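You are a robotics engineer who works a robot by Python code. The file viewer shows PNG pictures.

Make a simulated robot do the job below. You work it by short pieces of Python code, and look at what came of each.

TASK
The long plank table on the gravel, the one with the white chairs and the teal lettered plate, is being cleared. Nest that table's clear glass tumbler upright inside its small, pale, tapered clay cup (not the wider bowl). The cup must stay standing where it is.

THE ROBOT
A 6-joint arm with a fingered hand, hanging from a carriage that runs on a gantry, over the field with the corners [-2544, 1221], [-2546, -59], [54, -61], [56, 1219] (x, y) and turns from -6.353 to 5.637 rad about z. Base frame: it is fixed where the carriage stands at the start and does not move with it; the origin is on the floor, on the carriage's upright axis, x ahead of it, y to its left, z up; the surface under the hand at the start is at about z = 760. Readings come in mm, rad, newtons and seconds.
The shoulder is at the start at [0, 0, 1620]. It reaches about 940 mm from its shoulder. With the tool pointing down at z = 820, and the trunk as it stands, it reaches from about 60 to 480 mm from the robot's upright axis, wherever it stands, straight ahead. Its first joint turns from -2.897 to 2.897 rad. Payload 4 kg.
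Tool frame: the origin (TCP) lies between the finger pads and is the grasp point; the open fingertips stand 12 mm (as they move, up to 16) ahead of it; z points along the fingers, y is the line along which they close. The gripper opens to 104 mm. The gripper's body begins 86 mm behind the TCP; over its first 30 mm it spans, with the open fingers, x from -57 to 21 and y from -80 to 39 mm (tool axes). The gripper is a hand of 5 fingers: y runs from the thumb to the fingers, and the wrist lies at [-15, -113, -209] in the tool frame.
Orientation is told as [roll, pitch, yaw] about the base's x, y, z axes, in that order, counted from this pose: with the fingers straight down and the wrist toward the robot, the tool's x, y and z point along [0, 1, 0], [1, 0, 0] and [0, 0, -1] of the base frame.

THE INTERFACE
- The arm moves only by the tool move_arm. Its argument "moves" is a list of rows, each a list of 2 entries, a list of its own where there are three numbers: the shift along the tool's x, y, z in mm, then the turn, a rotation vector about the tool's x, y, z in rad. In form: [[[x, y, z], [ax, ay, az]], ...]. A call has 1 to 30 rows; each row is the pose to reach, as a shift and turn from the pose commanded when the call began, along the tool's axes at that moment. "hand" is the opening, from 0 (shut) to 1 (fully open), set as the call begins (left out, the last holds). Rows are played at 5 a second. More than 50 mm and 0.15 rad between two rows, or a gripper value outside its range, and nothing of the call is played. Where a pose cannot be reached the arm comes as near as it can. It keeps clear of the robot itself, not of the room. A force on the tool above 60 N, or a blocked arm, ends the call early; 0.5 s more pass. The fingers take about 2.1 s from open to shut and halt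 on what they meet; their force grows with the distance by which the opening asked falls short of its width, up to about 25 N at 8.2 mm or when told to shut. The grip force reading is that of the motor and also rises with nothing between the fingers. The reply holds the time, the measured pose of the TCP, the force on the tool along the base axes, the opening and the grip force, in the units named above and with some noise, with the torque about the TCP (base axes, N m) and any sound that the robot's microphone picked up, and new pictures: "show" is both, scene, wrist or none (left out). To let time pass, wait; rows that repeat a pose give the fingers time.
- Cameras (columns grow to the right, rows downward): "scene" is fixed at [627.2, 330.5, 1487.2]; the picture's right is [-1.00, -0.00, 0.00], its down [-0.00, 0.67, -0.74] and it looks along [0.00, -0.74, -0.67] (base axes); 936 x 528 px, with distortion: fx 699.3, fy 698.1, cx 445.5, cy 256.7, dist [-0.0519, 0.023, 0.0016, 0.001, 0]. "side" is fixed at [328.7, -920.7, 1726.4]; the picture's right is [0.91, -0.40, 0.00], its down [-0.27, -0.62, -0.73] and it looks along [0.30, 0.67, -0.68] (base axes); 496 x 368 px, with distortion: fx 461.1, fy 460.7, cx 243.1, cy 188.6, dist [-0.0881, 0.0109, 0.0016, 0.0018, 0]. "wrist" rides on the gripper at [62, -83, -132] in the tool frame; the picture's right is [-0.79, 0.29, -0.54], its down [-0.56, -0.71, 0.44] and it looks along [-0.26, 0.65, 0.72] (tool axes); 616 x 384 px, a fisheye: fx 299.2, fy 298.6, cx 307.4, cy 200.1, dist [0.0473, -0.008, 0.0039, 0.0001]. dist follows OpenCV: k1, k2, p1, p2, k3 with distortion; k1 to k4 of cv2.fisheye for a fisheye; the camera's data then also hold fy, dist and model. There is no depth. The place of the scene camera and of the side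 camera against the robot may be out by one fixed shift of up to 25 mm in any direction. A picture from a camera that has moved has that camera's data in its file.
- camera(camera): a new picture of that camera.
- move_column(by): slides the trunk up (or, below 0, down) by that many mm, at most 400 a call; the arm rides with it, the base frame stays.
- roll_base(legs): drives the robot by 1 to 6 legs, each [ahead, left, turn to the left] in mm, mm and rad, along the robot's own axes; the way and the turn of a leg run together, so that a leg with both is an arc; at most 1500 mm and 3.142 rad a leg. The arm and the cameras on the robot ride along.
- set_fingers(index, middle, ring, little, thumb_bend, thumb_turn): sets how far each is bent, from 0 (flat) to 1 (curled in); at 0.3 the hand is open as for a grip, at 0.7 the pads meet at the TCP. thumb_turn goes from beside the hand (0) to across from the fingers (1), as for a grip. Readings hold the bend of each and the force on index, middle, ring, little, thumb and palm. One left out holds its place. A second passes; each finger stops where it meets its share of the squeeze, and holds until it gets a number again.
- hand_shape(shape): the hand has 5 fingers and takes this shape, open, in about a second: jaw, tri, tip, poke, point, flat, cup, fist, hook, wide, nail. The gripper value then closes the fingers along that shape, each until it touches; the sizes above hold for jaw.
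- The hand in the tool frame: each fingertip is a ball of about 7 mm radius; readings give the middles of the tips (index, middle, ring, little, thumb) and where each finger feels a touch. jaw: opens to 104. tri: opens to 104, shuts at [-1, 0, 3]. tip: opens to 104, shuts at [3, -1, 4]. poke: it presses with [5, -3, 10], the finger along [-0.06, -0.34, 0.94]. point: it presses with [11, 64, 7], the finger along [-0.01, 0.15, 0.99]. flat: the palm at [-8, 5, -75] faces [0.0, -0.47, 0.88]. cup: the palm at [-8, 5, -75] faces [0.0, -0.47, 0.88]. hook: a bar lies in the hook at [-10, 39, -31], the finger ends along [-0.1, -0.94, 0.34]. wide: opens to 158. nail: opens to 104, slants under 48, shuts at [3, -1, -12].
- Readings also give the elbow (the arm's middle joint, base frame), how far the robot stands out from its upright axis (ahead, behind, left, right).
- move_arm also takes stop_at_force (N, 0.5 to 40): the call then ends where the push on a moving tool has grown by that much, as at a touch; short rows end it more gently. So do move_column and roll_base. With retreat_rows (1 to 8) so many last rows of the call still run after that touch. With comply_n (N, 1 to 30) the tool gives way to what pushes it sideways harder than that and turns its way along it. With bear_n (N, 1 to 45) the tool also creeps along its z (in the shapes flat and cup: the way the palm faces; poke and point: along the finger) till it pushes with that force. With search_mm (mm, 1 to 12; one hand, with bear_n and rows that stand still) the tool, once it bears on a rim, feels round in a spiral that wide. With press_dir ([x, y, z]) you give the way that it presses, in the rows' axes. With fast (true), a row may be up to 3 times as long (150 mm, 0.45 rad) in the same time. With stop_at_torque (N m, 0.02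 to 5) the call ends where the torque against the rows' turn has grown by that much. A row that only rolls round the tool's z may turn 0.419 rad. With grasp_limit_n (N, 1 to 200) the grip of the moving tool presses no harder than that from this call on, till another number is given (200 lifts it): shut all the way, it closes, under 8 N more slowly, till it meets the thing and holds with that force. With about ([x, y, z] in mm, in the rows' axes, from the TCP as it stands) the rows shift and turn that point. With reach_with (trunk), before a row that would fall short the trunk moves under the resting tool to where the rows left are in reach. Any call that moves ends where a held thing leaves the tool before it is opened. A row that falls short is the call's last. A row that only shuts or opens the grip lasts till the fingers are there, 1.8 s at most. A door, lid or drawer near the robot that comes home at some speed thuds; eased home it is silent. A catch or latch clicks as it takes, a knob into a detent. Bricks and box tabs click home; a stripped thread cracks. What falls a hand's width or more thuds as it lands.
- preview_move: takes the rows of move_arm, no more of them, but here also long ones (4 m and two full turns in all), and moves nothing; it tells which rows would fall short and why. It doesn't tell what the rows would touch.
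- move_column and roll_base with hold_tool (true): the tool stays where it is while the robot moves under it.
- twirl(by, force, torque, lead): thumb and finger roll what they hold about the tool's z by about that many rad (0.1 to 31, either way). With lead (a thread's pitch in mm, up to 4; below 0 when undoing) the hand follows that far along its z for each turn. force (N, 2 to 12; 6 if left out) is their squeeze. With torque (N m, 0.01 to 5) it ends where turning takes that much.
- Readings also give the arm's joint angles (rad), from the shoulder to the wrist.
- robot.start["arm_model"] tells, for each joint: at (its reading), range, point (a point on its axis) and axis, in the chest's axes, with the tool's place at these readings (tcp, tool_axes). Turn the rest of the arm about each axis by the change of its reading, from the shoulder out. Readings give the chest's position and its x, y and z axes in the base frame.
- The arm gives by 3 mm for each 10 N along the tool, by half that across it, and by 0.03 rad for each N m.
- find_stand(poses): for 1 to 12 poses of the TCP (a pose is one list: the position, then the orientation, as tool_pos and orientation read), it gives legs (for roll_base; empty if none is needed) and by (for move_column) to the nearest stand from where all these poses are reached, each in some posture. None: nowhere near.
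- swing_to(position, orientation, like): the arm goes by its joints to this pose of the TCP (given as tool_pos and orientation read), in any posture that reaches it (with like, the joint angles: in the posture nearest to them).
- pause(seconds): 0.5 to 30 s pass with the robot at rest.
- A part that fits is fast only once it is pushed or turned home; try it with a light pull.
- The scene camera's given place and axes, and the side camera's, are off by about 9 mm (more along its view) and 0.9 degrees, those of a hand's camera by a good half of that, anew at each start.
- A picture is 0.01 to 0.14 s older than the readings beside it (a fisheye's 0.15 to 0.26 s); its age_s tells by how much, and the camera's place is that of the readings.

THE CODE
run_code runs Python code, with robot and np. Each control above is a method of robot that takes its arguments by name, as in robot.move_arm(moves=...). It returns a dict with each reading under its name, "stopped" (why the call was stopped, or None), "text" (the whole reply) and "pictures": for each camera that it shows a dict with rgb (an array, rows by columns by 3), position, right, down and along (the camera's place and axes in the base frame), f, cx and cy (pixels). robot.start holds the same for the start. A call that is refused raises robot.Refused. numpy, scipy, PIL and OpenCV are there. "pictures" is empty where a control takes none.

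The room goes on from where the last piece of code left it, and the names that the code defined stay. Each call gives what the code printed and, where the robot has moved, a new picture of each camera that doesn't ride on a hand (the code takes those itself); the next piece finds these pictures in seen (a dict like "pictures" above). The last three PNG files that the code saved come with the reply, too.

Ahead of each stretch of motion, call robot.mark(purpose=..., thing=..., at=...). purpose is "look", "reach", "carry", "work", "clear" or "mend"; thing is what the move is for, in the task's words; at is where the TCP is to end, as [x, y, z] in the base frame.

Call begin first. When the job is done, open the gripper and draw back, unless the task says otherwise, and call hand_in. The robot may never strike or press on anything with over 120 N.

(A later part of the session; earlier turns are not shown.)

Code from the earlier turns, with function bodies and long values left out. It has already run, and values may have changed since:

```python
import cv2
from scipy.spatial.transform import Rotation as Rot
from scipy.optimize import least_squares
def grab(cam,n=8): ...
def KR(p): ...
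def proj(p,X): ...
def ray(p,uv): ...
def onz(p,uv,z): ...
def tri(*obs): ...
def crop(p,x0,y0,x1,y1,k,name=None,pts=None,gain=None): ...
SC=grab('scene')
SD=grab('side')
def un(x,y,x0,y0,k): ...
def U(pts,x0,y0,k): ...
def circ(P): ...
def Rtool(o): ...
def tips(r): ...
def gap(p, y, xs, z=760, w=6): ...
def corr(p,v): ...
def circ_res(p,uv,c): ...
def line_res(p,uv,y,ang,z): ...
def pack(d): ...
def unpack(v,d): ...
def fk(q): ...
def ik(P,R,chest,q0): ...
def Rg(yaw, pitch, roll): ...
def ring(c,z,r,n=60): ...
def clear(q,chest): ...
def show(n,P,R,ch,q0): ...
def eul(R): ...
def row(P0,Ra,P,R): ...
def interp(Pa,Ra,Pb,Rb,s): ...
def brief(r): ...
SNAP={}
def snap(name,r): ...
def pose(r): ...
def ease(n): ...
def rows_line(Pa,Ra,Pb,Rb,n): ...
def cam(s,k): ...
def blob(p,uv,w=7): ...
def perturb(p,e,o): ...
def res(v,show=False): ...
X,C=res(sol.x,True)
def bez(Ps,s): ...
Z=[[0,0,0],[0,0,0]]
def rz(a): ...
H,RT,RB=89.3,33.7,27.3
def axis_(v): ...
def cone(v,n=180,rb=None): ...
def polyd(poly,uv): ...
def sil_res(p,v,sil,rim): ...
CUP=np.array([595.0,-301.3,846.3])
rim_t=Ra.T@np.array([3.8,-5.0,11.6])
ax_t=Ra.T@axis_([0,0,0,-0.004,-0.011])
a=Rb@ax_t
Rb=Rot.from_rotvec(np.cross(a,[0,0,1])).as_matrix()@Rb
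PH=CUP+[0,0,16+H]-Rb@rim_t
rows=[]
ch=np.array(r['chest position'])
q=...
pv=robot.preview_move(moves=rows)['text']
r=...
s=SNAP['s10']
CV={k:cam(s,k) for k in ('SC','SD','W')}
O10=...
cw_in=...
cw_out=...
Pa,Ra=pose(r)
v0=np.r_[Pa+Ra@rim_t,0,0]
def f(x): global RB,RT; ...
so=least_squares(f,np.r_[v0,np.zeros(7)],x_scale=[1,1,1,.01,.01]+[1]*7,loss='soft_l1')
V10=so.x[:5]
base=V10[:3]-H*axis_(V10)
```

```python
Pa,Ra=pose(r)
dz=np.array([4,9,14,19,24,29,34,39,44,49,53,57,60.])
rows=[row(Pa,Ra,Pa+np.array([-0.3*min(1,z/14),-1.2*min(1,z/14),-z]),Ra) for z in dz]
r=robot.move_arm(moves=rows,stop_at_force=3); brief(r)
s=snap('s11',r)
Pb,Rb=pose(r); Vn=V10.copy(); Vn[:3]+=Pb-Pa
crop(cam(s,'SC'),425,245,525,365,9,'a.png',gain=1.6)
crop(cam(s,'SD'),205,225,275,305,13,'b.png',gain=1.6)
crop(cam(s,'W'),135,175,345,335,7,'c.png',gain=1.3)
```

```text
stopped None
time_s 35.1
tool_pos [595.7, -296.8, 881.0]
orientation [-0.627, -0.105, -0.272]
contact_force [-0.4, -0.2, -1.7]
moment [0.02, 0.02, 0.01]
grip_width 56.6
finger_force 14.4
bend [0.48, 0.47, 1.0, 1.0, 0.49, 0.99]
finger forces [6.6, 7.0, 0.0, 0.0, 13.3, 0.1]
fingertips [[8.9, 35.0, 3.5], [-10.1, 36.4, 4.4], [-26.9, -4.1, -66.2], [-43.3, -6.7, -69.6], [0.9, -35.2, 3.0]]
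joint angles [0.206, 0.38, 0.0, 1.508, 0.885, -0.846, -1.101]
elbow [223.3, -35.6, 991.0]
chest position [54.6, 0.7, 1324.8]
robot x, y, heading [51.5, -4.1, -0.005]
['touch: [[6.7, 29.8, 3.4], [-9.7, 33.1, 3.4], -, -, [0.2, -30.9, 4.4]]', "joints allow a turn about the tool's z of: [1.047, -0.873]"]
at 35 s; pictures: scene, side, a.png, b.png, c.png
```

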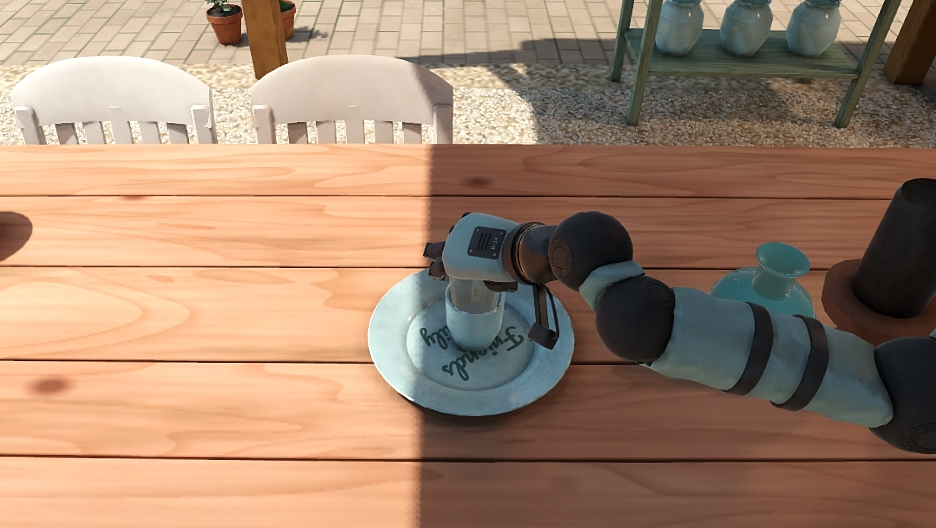

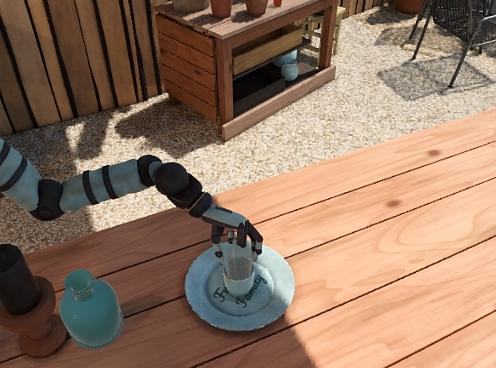

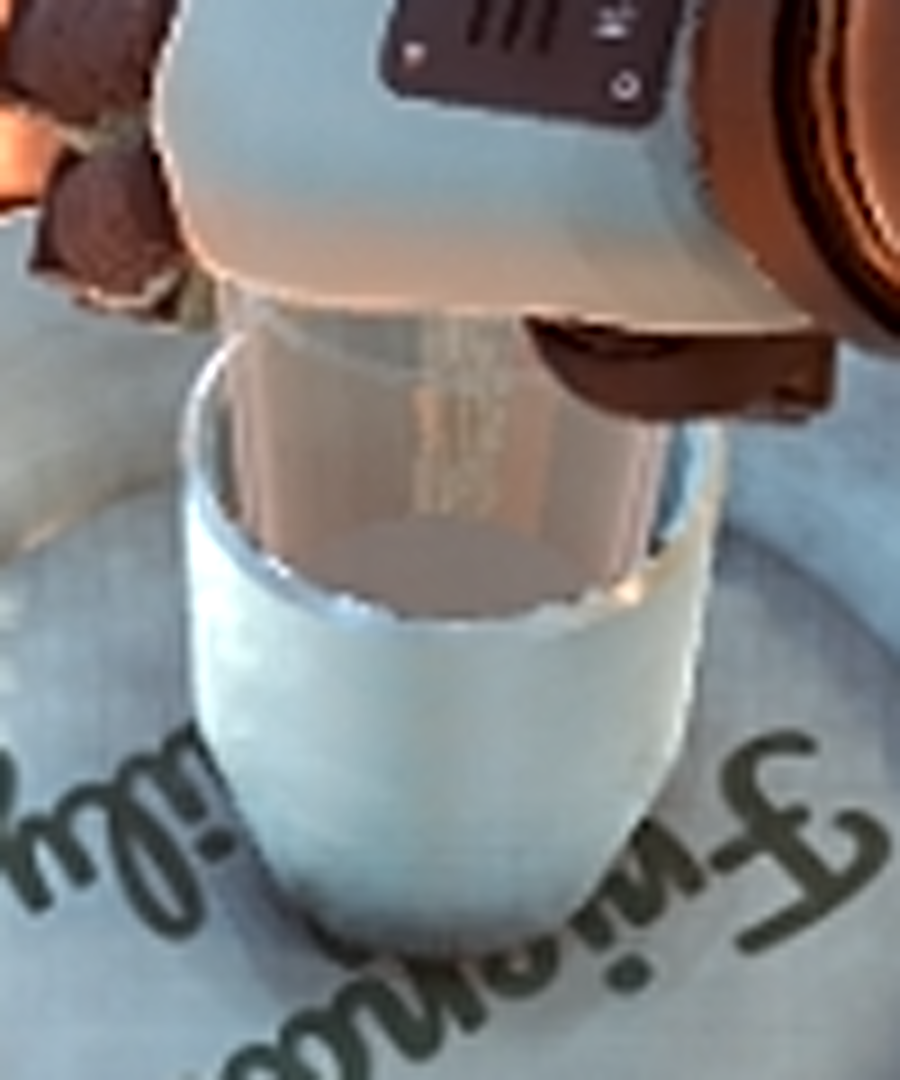

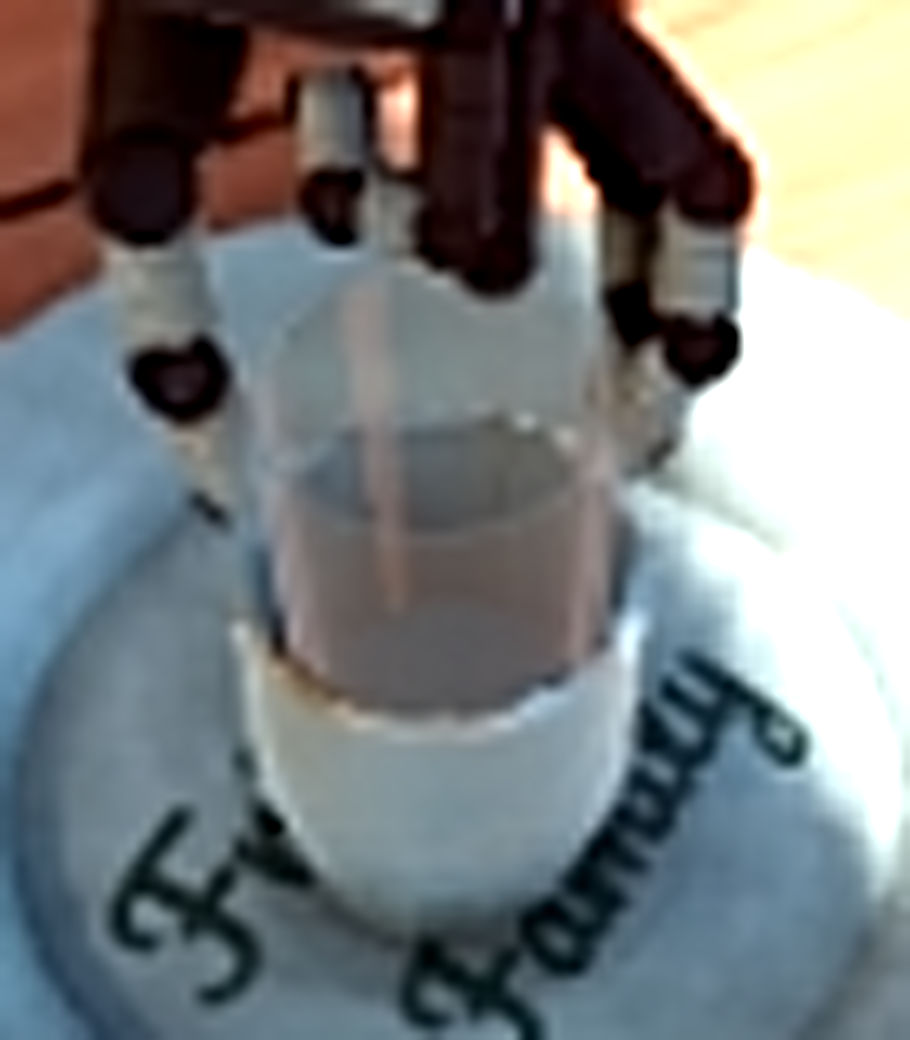

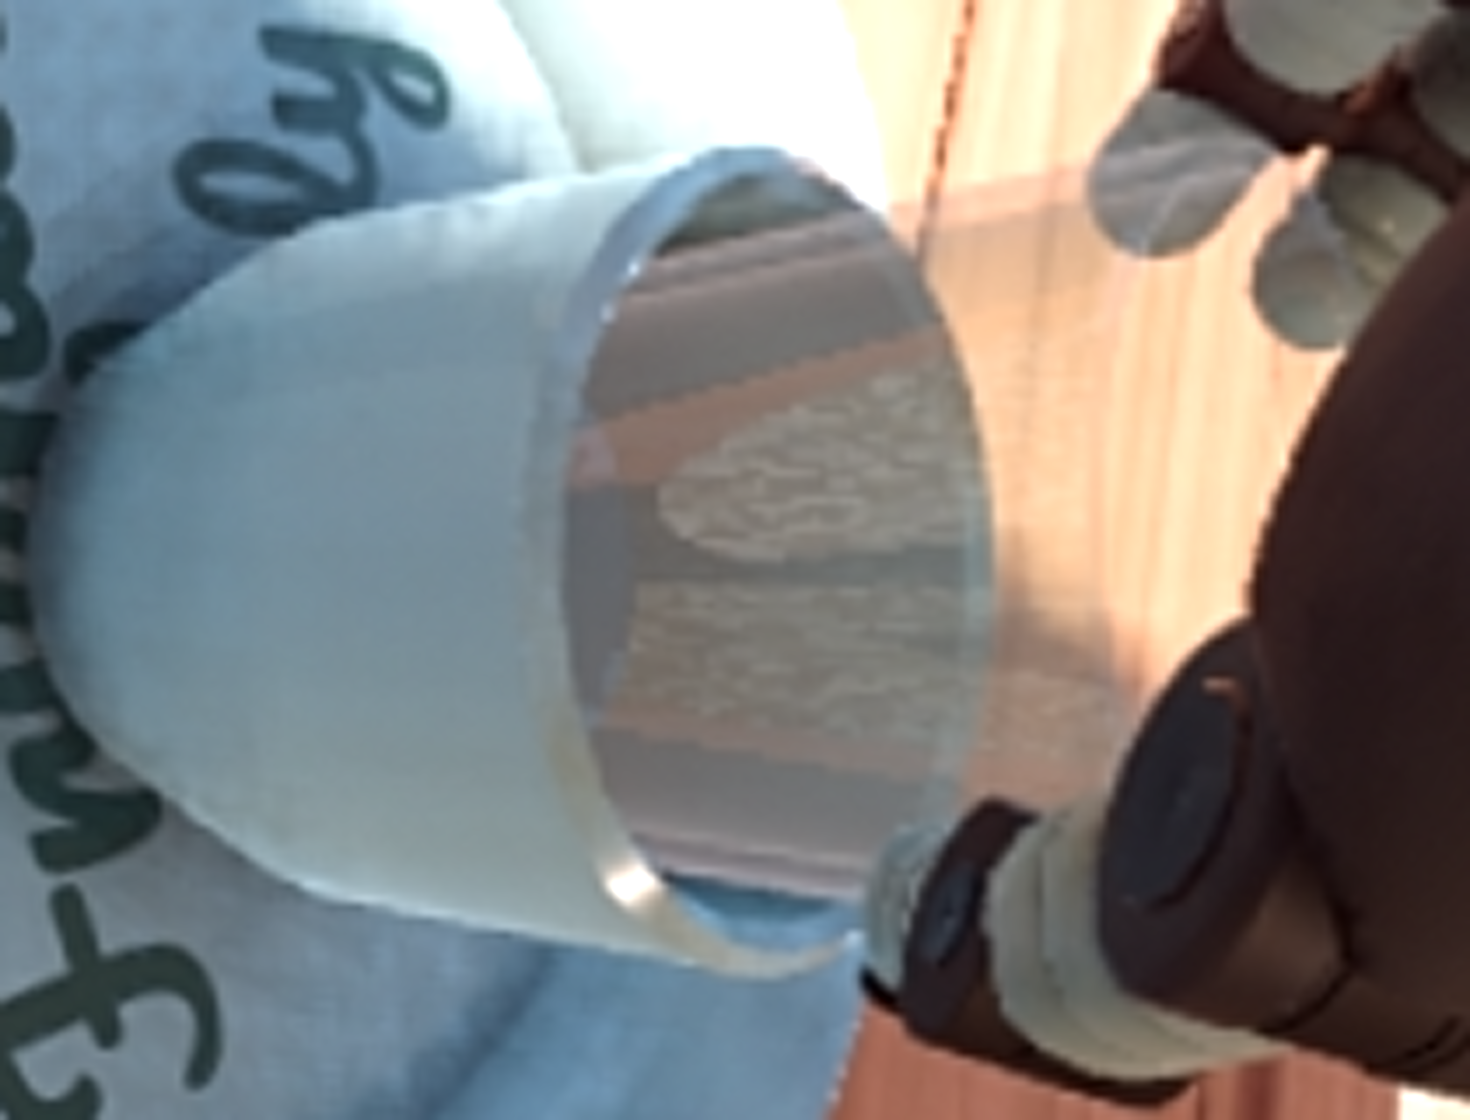

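```python
Pa,Ra=pose(r)
dz=np.r_[2,4,np.arange(5.3,21,1.3)]
rows=[row(Pa,Ra,Pa+np.array([-0.5*min(1,z/4),0.6*min(1,z/4),-z]),Ra) for z in dz]
r=robot.move_arm(moves=rows,stop_at_force=2.5); brief(r)
s=snap('s12',r)
crop(cam(s,'SC'),425,245,525,365,9,'a.png',gain=1.6)
crop(cam(s,'SD'),205,225,275,305,13,'b.png',gain=1.6)
crop(cam(s,'W'),135,175,345,335,7,'c.png',gain=1.3)
print(tips(r).round(1))
```

```text
stopped stopped in row 15: the force on the tool changed by as much as was asked; the commanded pose now lies on the row's line, as far along as the tool got
time_s 38.8
tool_pos [595.9, -296.3, 863.7]
orientation [-0.627, -0.103, -0.272]
contact_force [-0.4, 1.1, -0.6]
moment [0.04, 0.01, -0.02]
grip_width 55.7
finger_force 13.7
bend [0.49, 0.47, 1.0, 1.0, 0.5, 1.0]
finger forces [6.6, 6.6, 0.0, 0.0, 13.1, 0.1]
fingertips [[8.9, 35.0, 3.5], [-10.1, 36.4, 4.4], [-26.9, -4.1, -66.2], [-43.3, -6.7, -69.6], [0.4, -35.9, 2.7]]
joint angles [0.209, 0.363, 0.0, 1.473, 0.836, -0.815, -1.04]
elbow [216.8, -34.7, 986.6]
chest position [54.6, 0.6, 1324.8]
robot x, y, heading [51.5, -4.1, -0.005]
['touch: [[5.8, 31.6, 4.2], [-10.4, 32.7, 3.1], -, -, [-0.5, -31.0, 3.6]]', "joints allow a turn about the tool's z of: [1.047, -0.873]", "stopped in row 15: the force on the tool changed by as much as was asked; the commanded pose now lies on the row's line, as far along as the tool got"]
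[[ 631.6 -300.9  859.3]
 [ 627.7 -316.3  869.8]
 [ 589.7 -276.9  932.3]
 [ 582.9 -286.7  944.3]
 [ 561.4 -288.   857.6]]
at 39 s; pictures: scene, side, a.png, b.png, c.png
```

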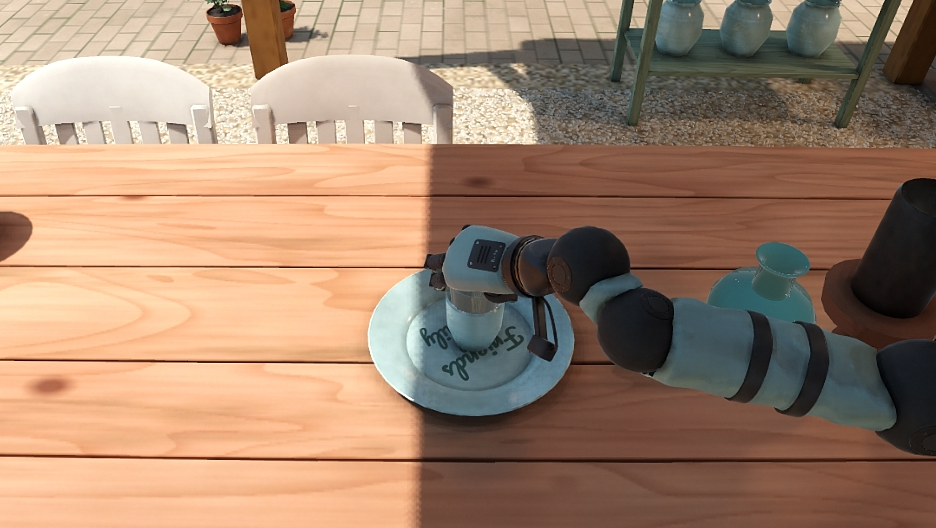

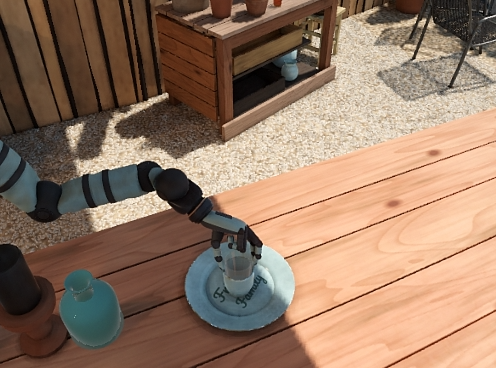

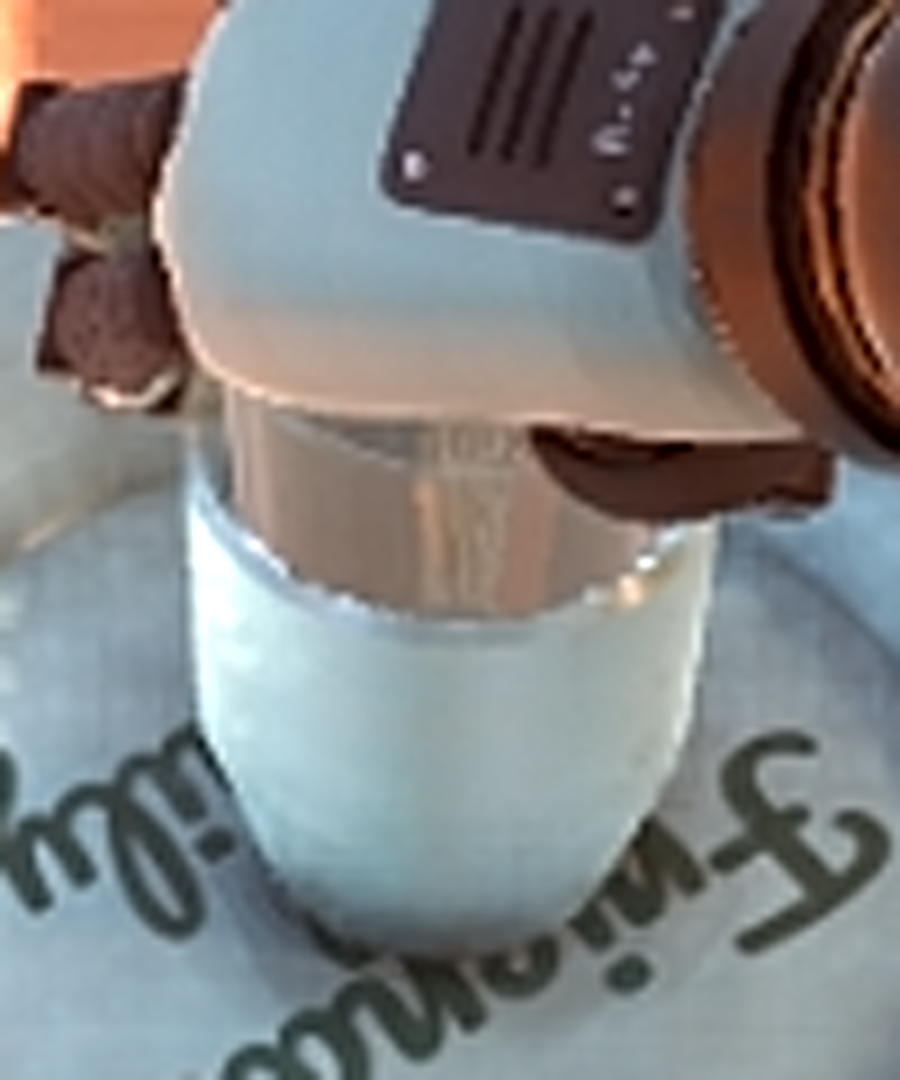

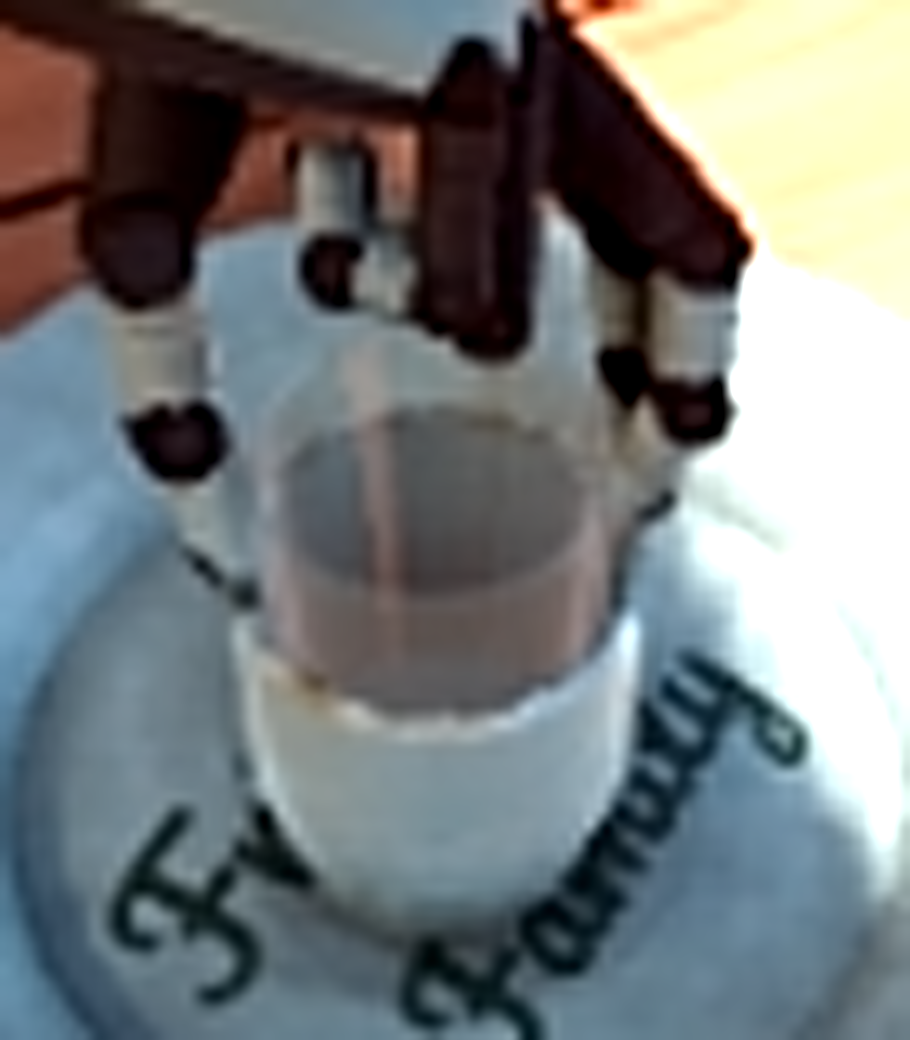

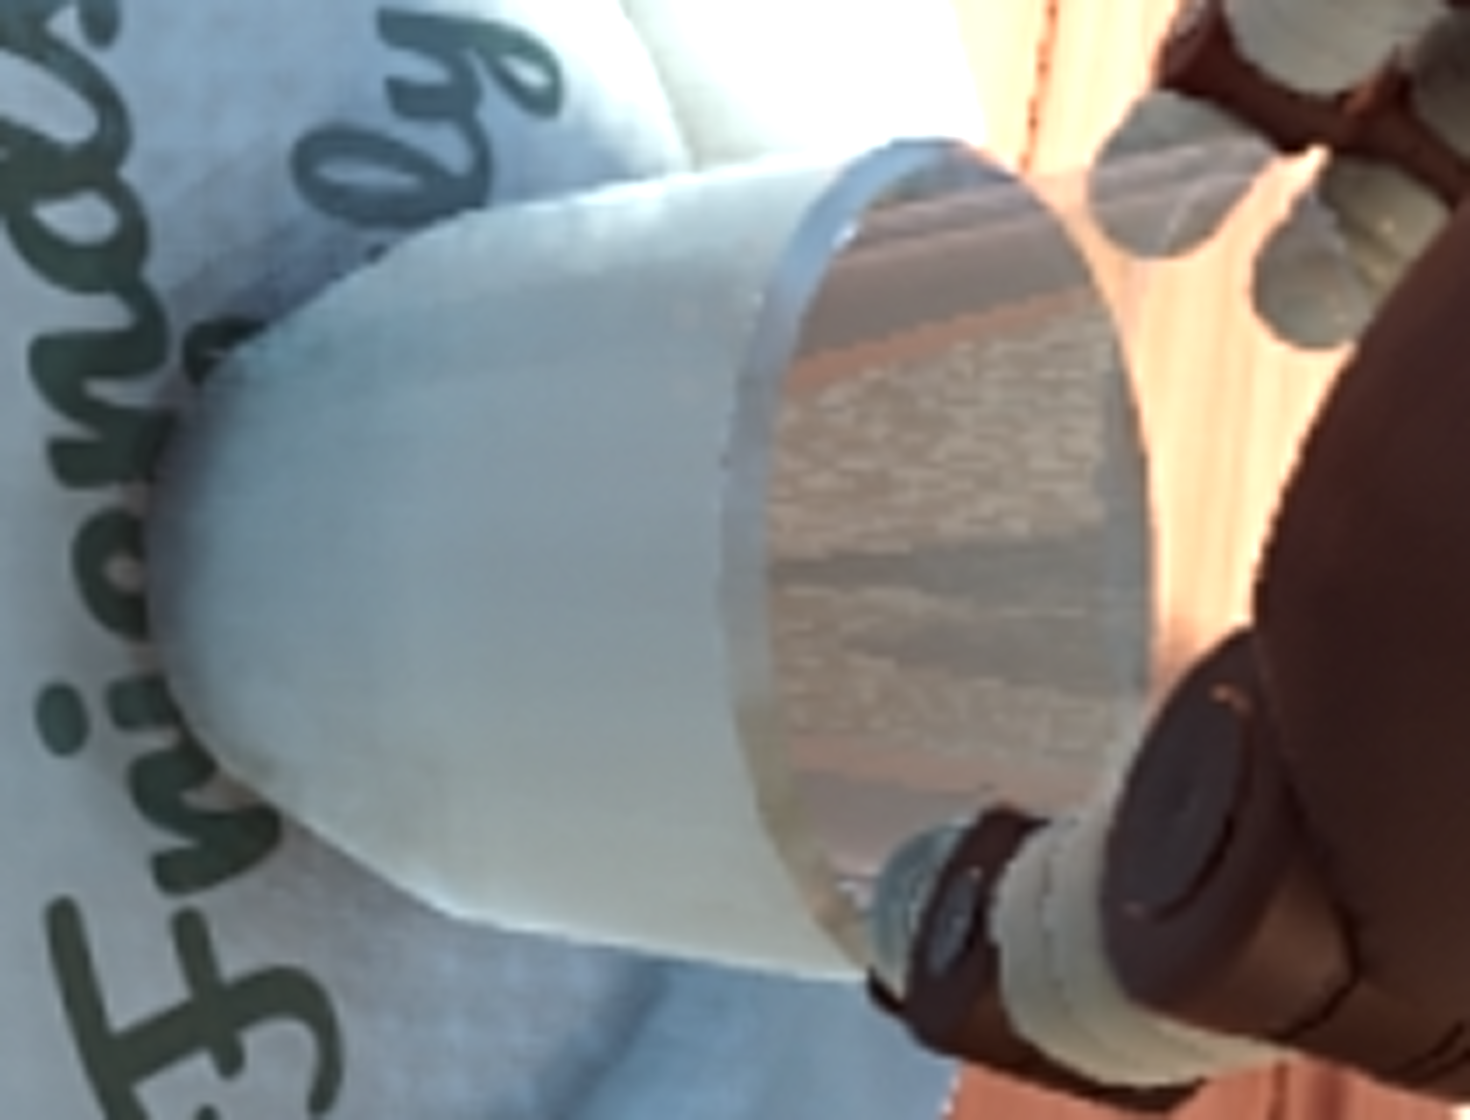

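```python
Pa,Ra=pose(r)
PE=Pa+[12,0,125]; q=np.array(r['joint angles']); ch=np.array(r['chest position'])
rows=[Z,Z,Z]
for s_ in ease(8):
    P=bez([Pa,Pa+[0,0,50],Pa+[0,0,90],PE],s_); rows.append(row(Pa,Ra,P,Ra)); q=show('up',P,Ra,ch,q)
pv=robot.preview_move(moves=rows)['text']; print(pv)
if pv.startswith('every row'):
    robot.mark(purpose='clear',thing='clear glass tumbler',at=[float(v) for v in PE.round()])
    r=robot.move_arm(moves=rows,hand=1.0); brief(r)
    s=snap('s13',r)
    crop(cam(s,'SC'),425,245,525,365,9,'a.png',gain=1.6)
    crop(cam(s,'SD'),205,225,275,305,13,'b.png',gain=1.6)
    crop(cam(s,'W'),0,0,616,384,2,'c.png')
```

```text
up [ 0.21  0.37  0.    1.49  0.86 -0.83 -1.07] 0.0 ((79, 'holder', 1), array([223., -35., 989.]), 551)
up [ 0.2   0.39  0.    1.52  0.91 -0.86 -1.13] 0.0 ((82, 'holder', 1), array([228., -35., 991.]), 543)
up [ 0.2   0.41  0.    1.56  0.98 -0.9  -1.21] 0.0 ((87, 'holder', 1), array([237., -36., 996.]), 533)
up [ 0.19  0.45  0.    1.59  1.06 -0.93 -1.31] 0.0 ((94, 'holder', 1), array([ 248.,  -36., 1002.]), 524)
up [ 0.18  0.49  0.    1.61  1.14 -0.95 -1.39] 0.0 ((102, 'holder', 1), array([ 260.,  -37., 1010.]), 517)
up [ 0.18  0.52  0.    1.62  1.2  -0.97 -1.47] 0.0 ((111, 'holder', 1), array([ 272.,  -38., 1018.]), 514)
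up [ 0.17  0.56  0.    1.62  1.25 -0.98 -1.52] 0.0 ((118, 'holder', 1), array([ 281.,  -39., 1025.]), 512)
up [ 0.17  0.57  0.    1.61  1.27 -0.98 -1.55] 0.0 ((123, 'holder', 1), array([ 286.,  -40., 1029.]), 512)
every row is in reach
fingertips at the last pose, as now bent (base frame): [[642.0, -301.0, 983.0], [639.0, -316.0, 994.0], [600.0, -276.0, 1056.0], [593.0, -285.0, 1068.0], [572.0, -288.0, 981.0]]
stopped None
time_s 44.0
tool_pos [606.3, -296.6, 985.2]
orientation [-0.627, -0.105, -0.272]
contact_force [0.8, 0.7, -0.4]
moment [0.01, -0.01, -0.02]
grip_width 103.6
finger_force 0.0
bend [0.3, 0.3, 0.95, 0.96, 0.3, 0.98]
finger forces [0.0, 0.0, 0.0, 0.1, 0.1, 0.0]
fingertips [[11.0, 57.8, 2.7], [-10.4, 59.1, 4.6], [-25.9, -7.2, -55.8], [-41.5, -9.7, -62.0], [-0.5, -60.2, 2.3]]
joint angles [0.169, 0.564, 0.0, 1.62, 1.264, -0.976, -1.536]
elbow [282.7, -39.6, 1028.7]
chest position [54.5, 0.6, 1324.8]
robot x, y, heading [51.5, -4.1, -0.005]
["joints allow a turn about the tool's z of: [0.698, -0.524]"]
at 44 s; pictures: scene, side, a.png, b.png, c.png
```

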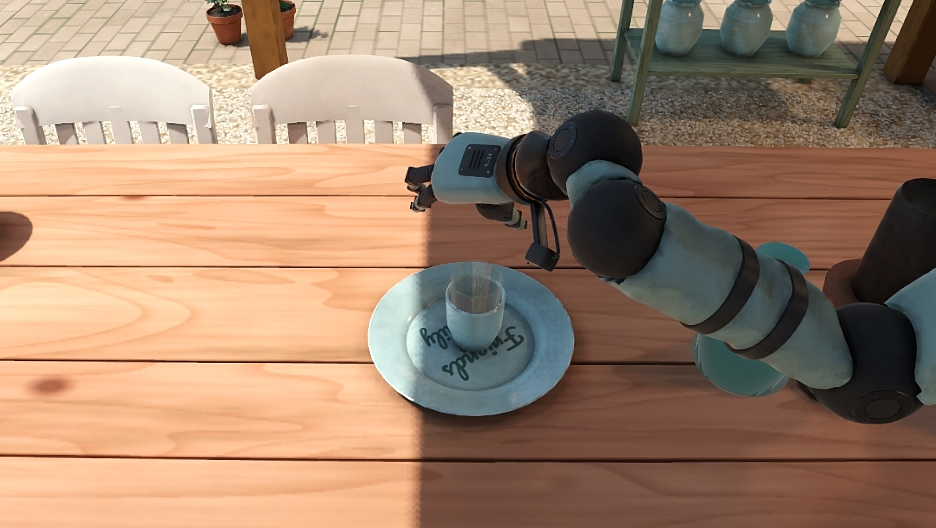

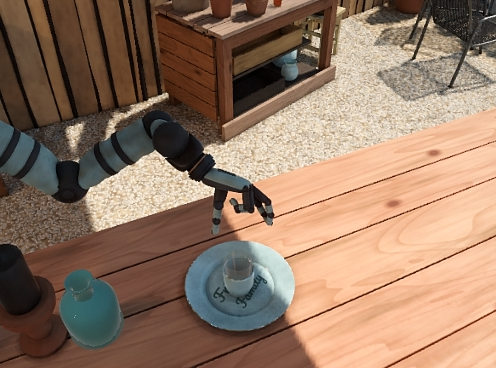

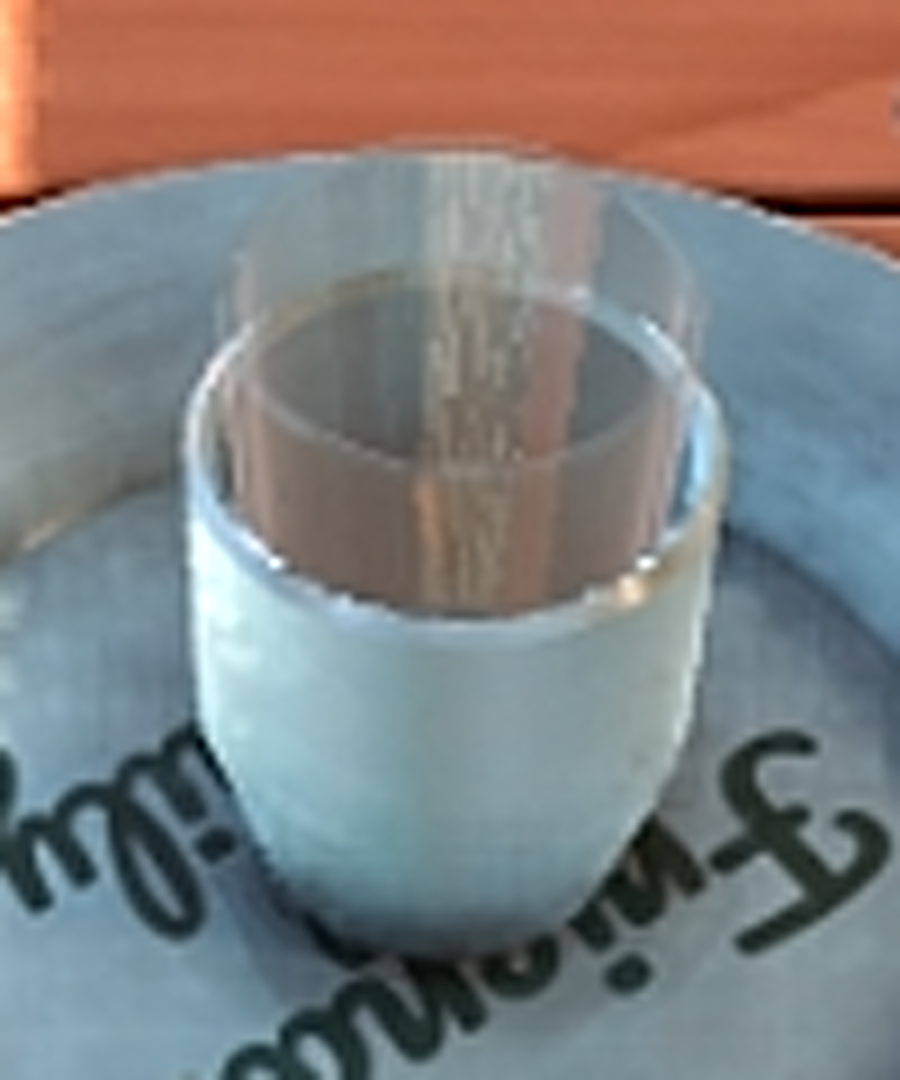

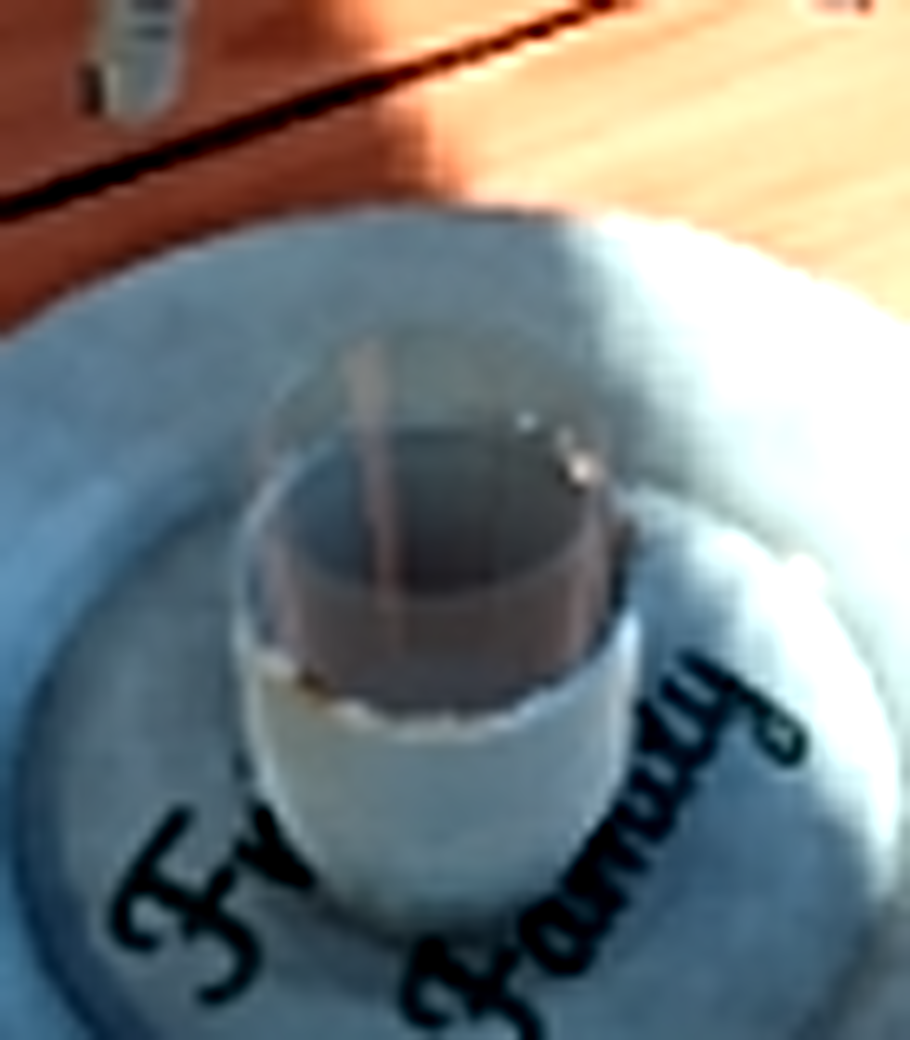

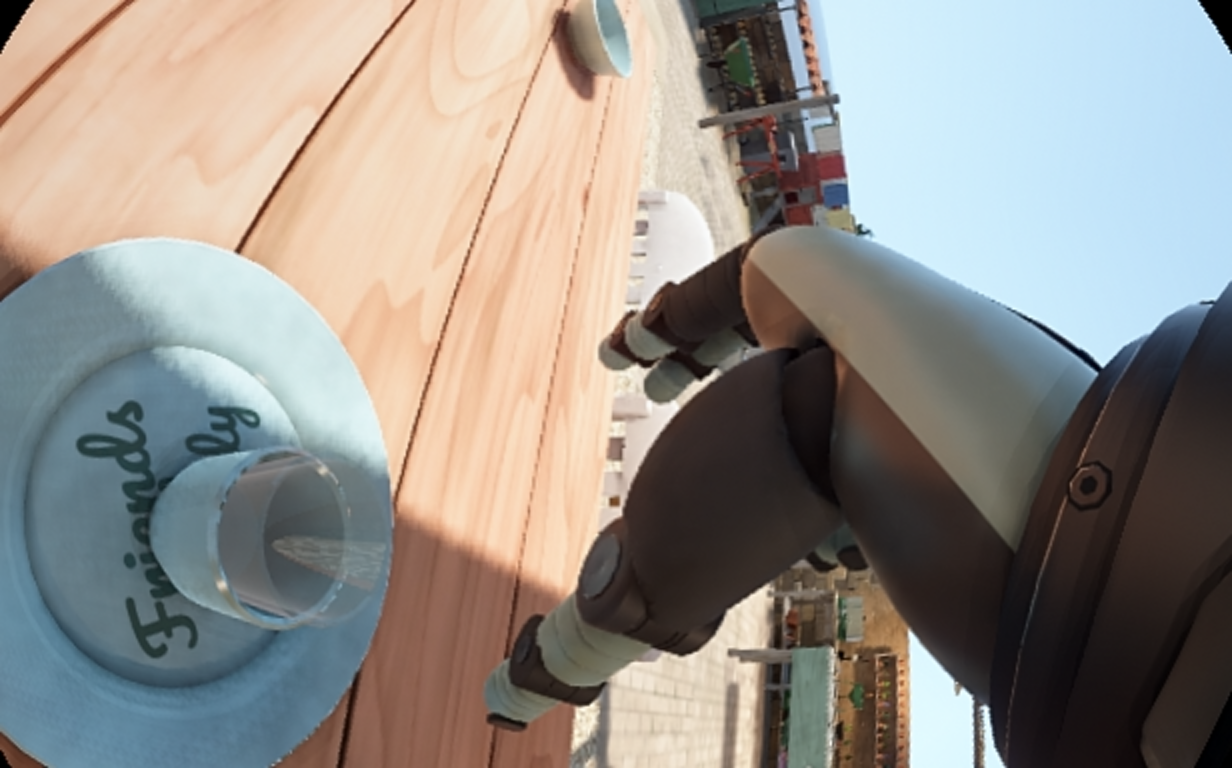

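```python
o={'SC':U([(465,140),(330,170),(240,245),(218,310),(270,405),(370,460),(470,472),(570,452),(660,395),(705,310),(680,240),(590,168)],425,245,9),
   'SD':U([(430,315),(320,355),(258,450),(300,555),(430,600),(560,550),(607,450),(550,355)],205,225,13)}
so=least_squares(lambda v:np.concatenate([circ_res(C[k],o[k],np.r_[v,33.6]) for k in o]),[595,-301,873]); print('rim',so.x.round(1),'vs cup',(so.x-CUP).round(1))
for n,k,ref,b in (('cup low+plate','SC',SC,(320,420,370,580)),('bottle','SD',SD,(265,352,55,128)),('candlestick','SD',SD,(245,360,0,60))):
    a=s[k]['rgb'][b[0]:b[1],b[2]:b[3]].mean(2); c=ref['rgb'][b[0]:b[1],b[2]:b[3]].mean(2); print(n,np.round(cv2.phaseCorrelate(a,c)[0],2))
```

```text
rim [ 594.8 -299.9  876.1] vs cup [-0.2  1.4 29.8]
cup low+plate [-0.06 -0.  ]
bottle [ 0.5  -0.02]
candlestick [ 0.01 -0.06]
at 44 s; pictures: none, as the robot has not moved
```

Request:
hand_in()

```text
Handed in.
```

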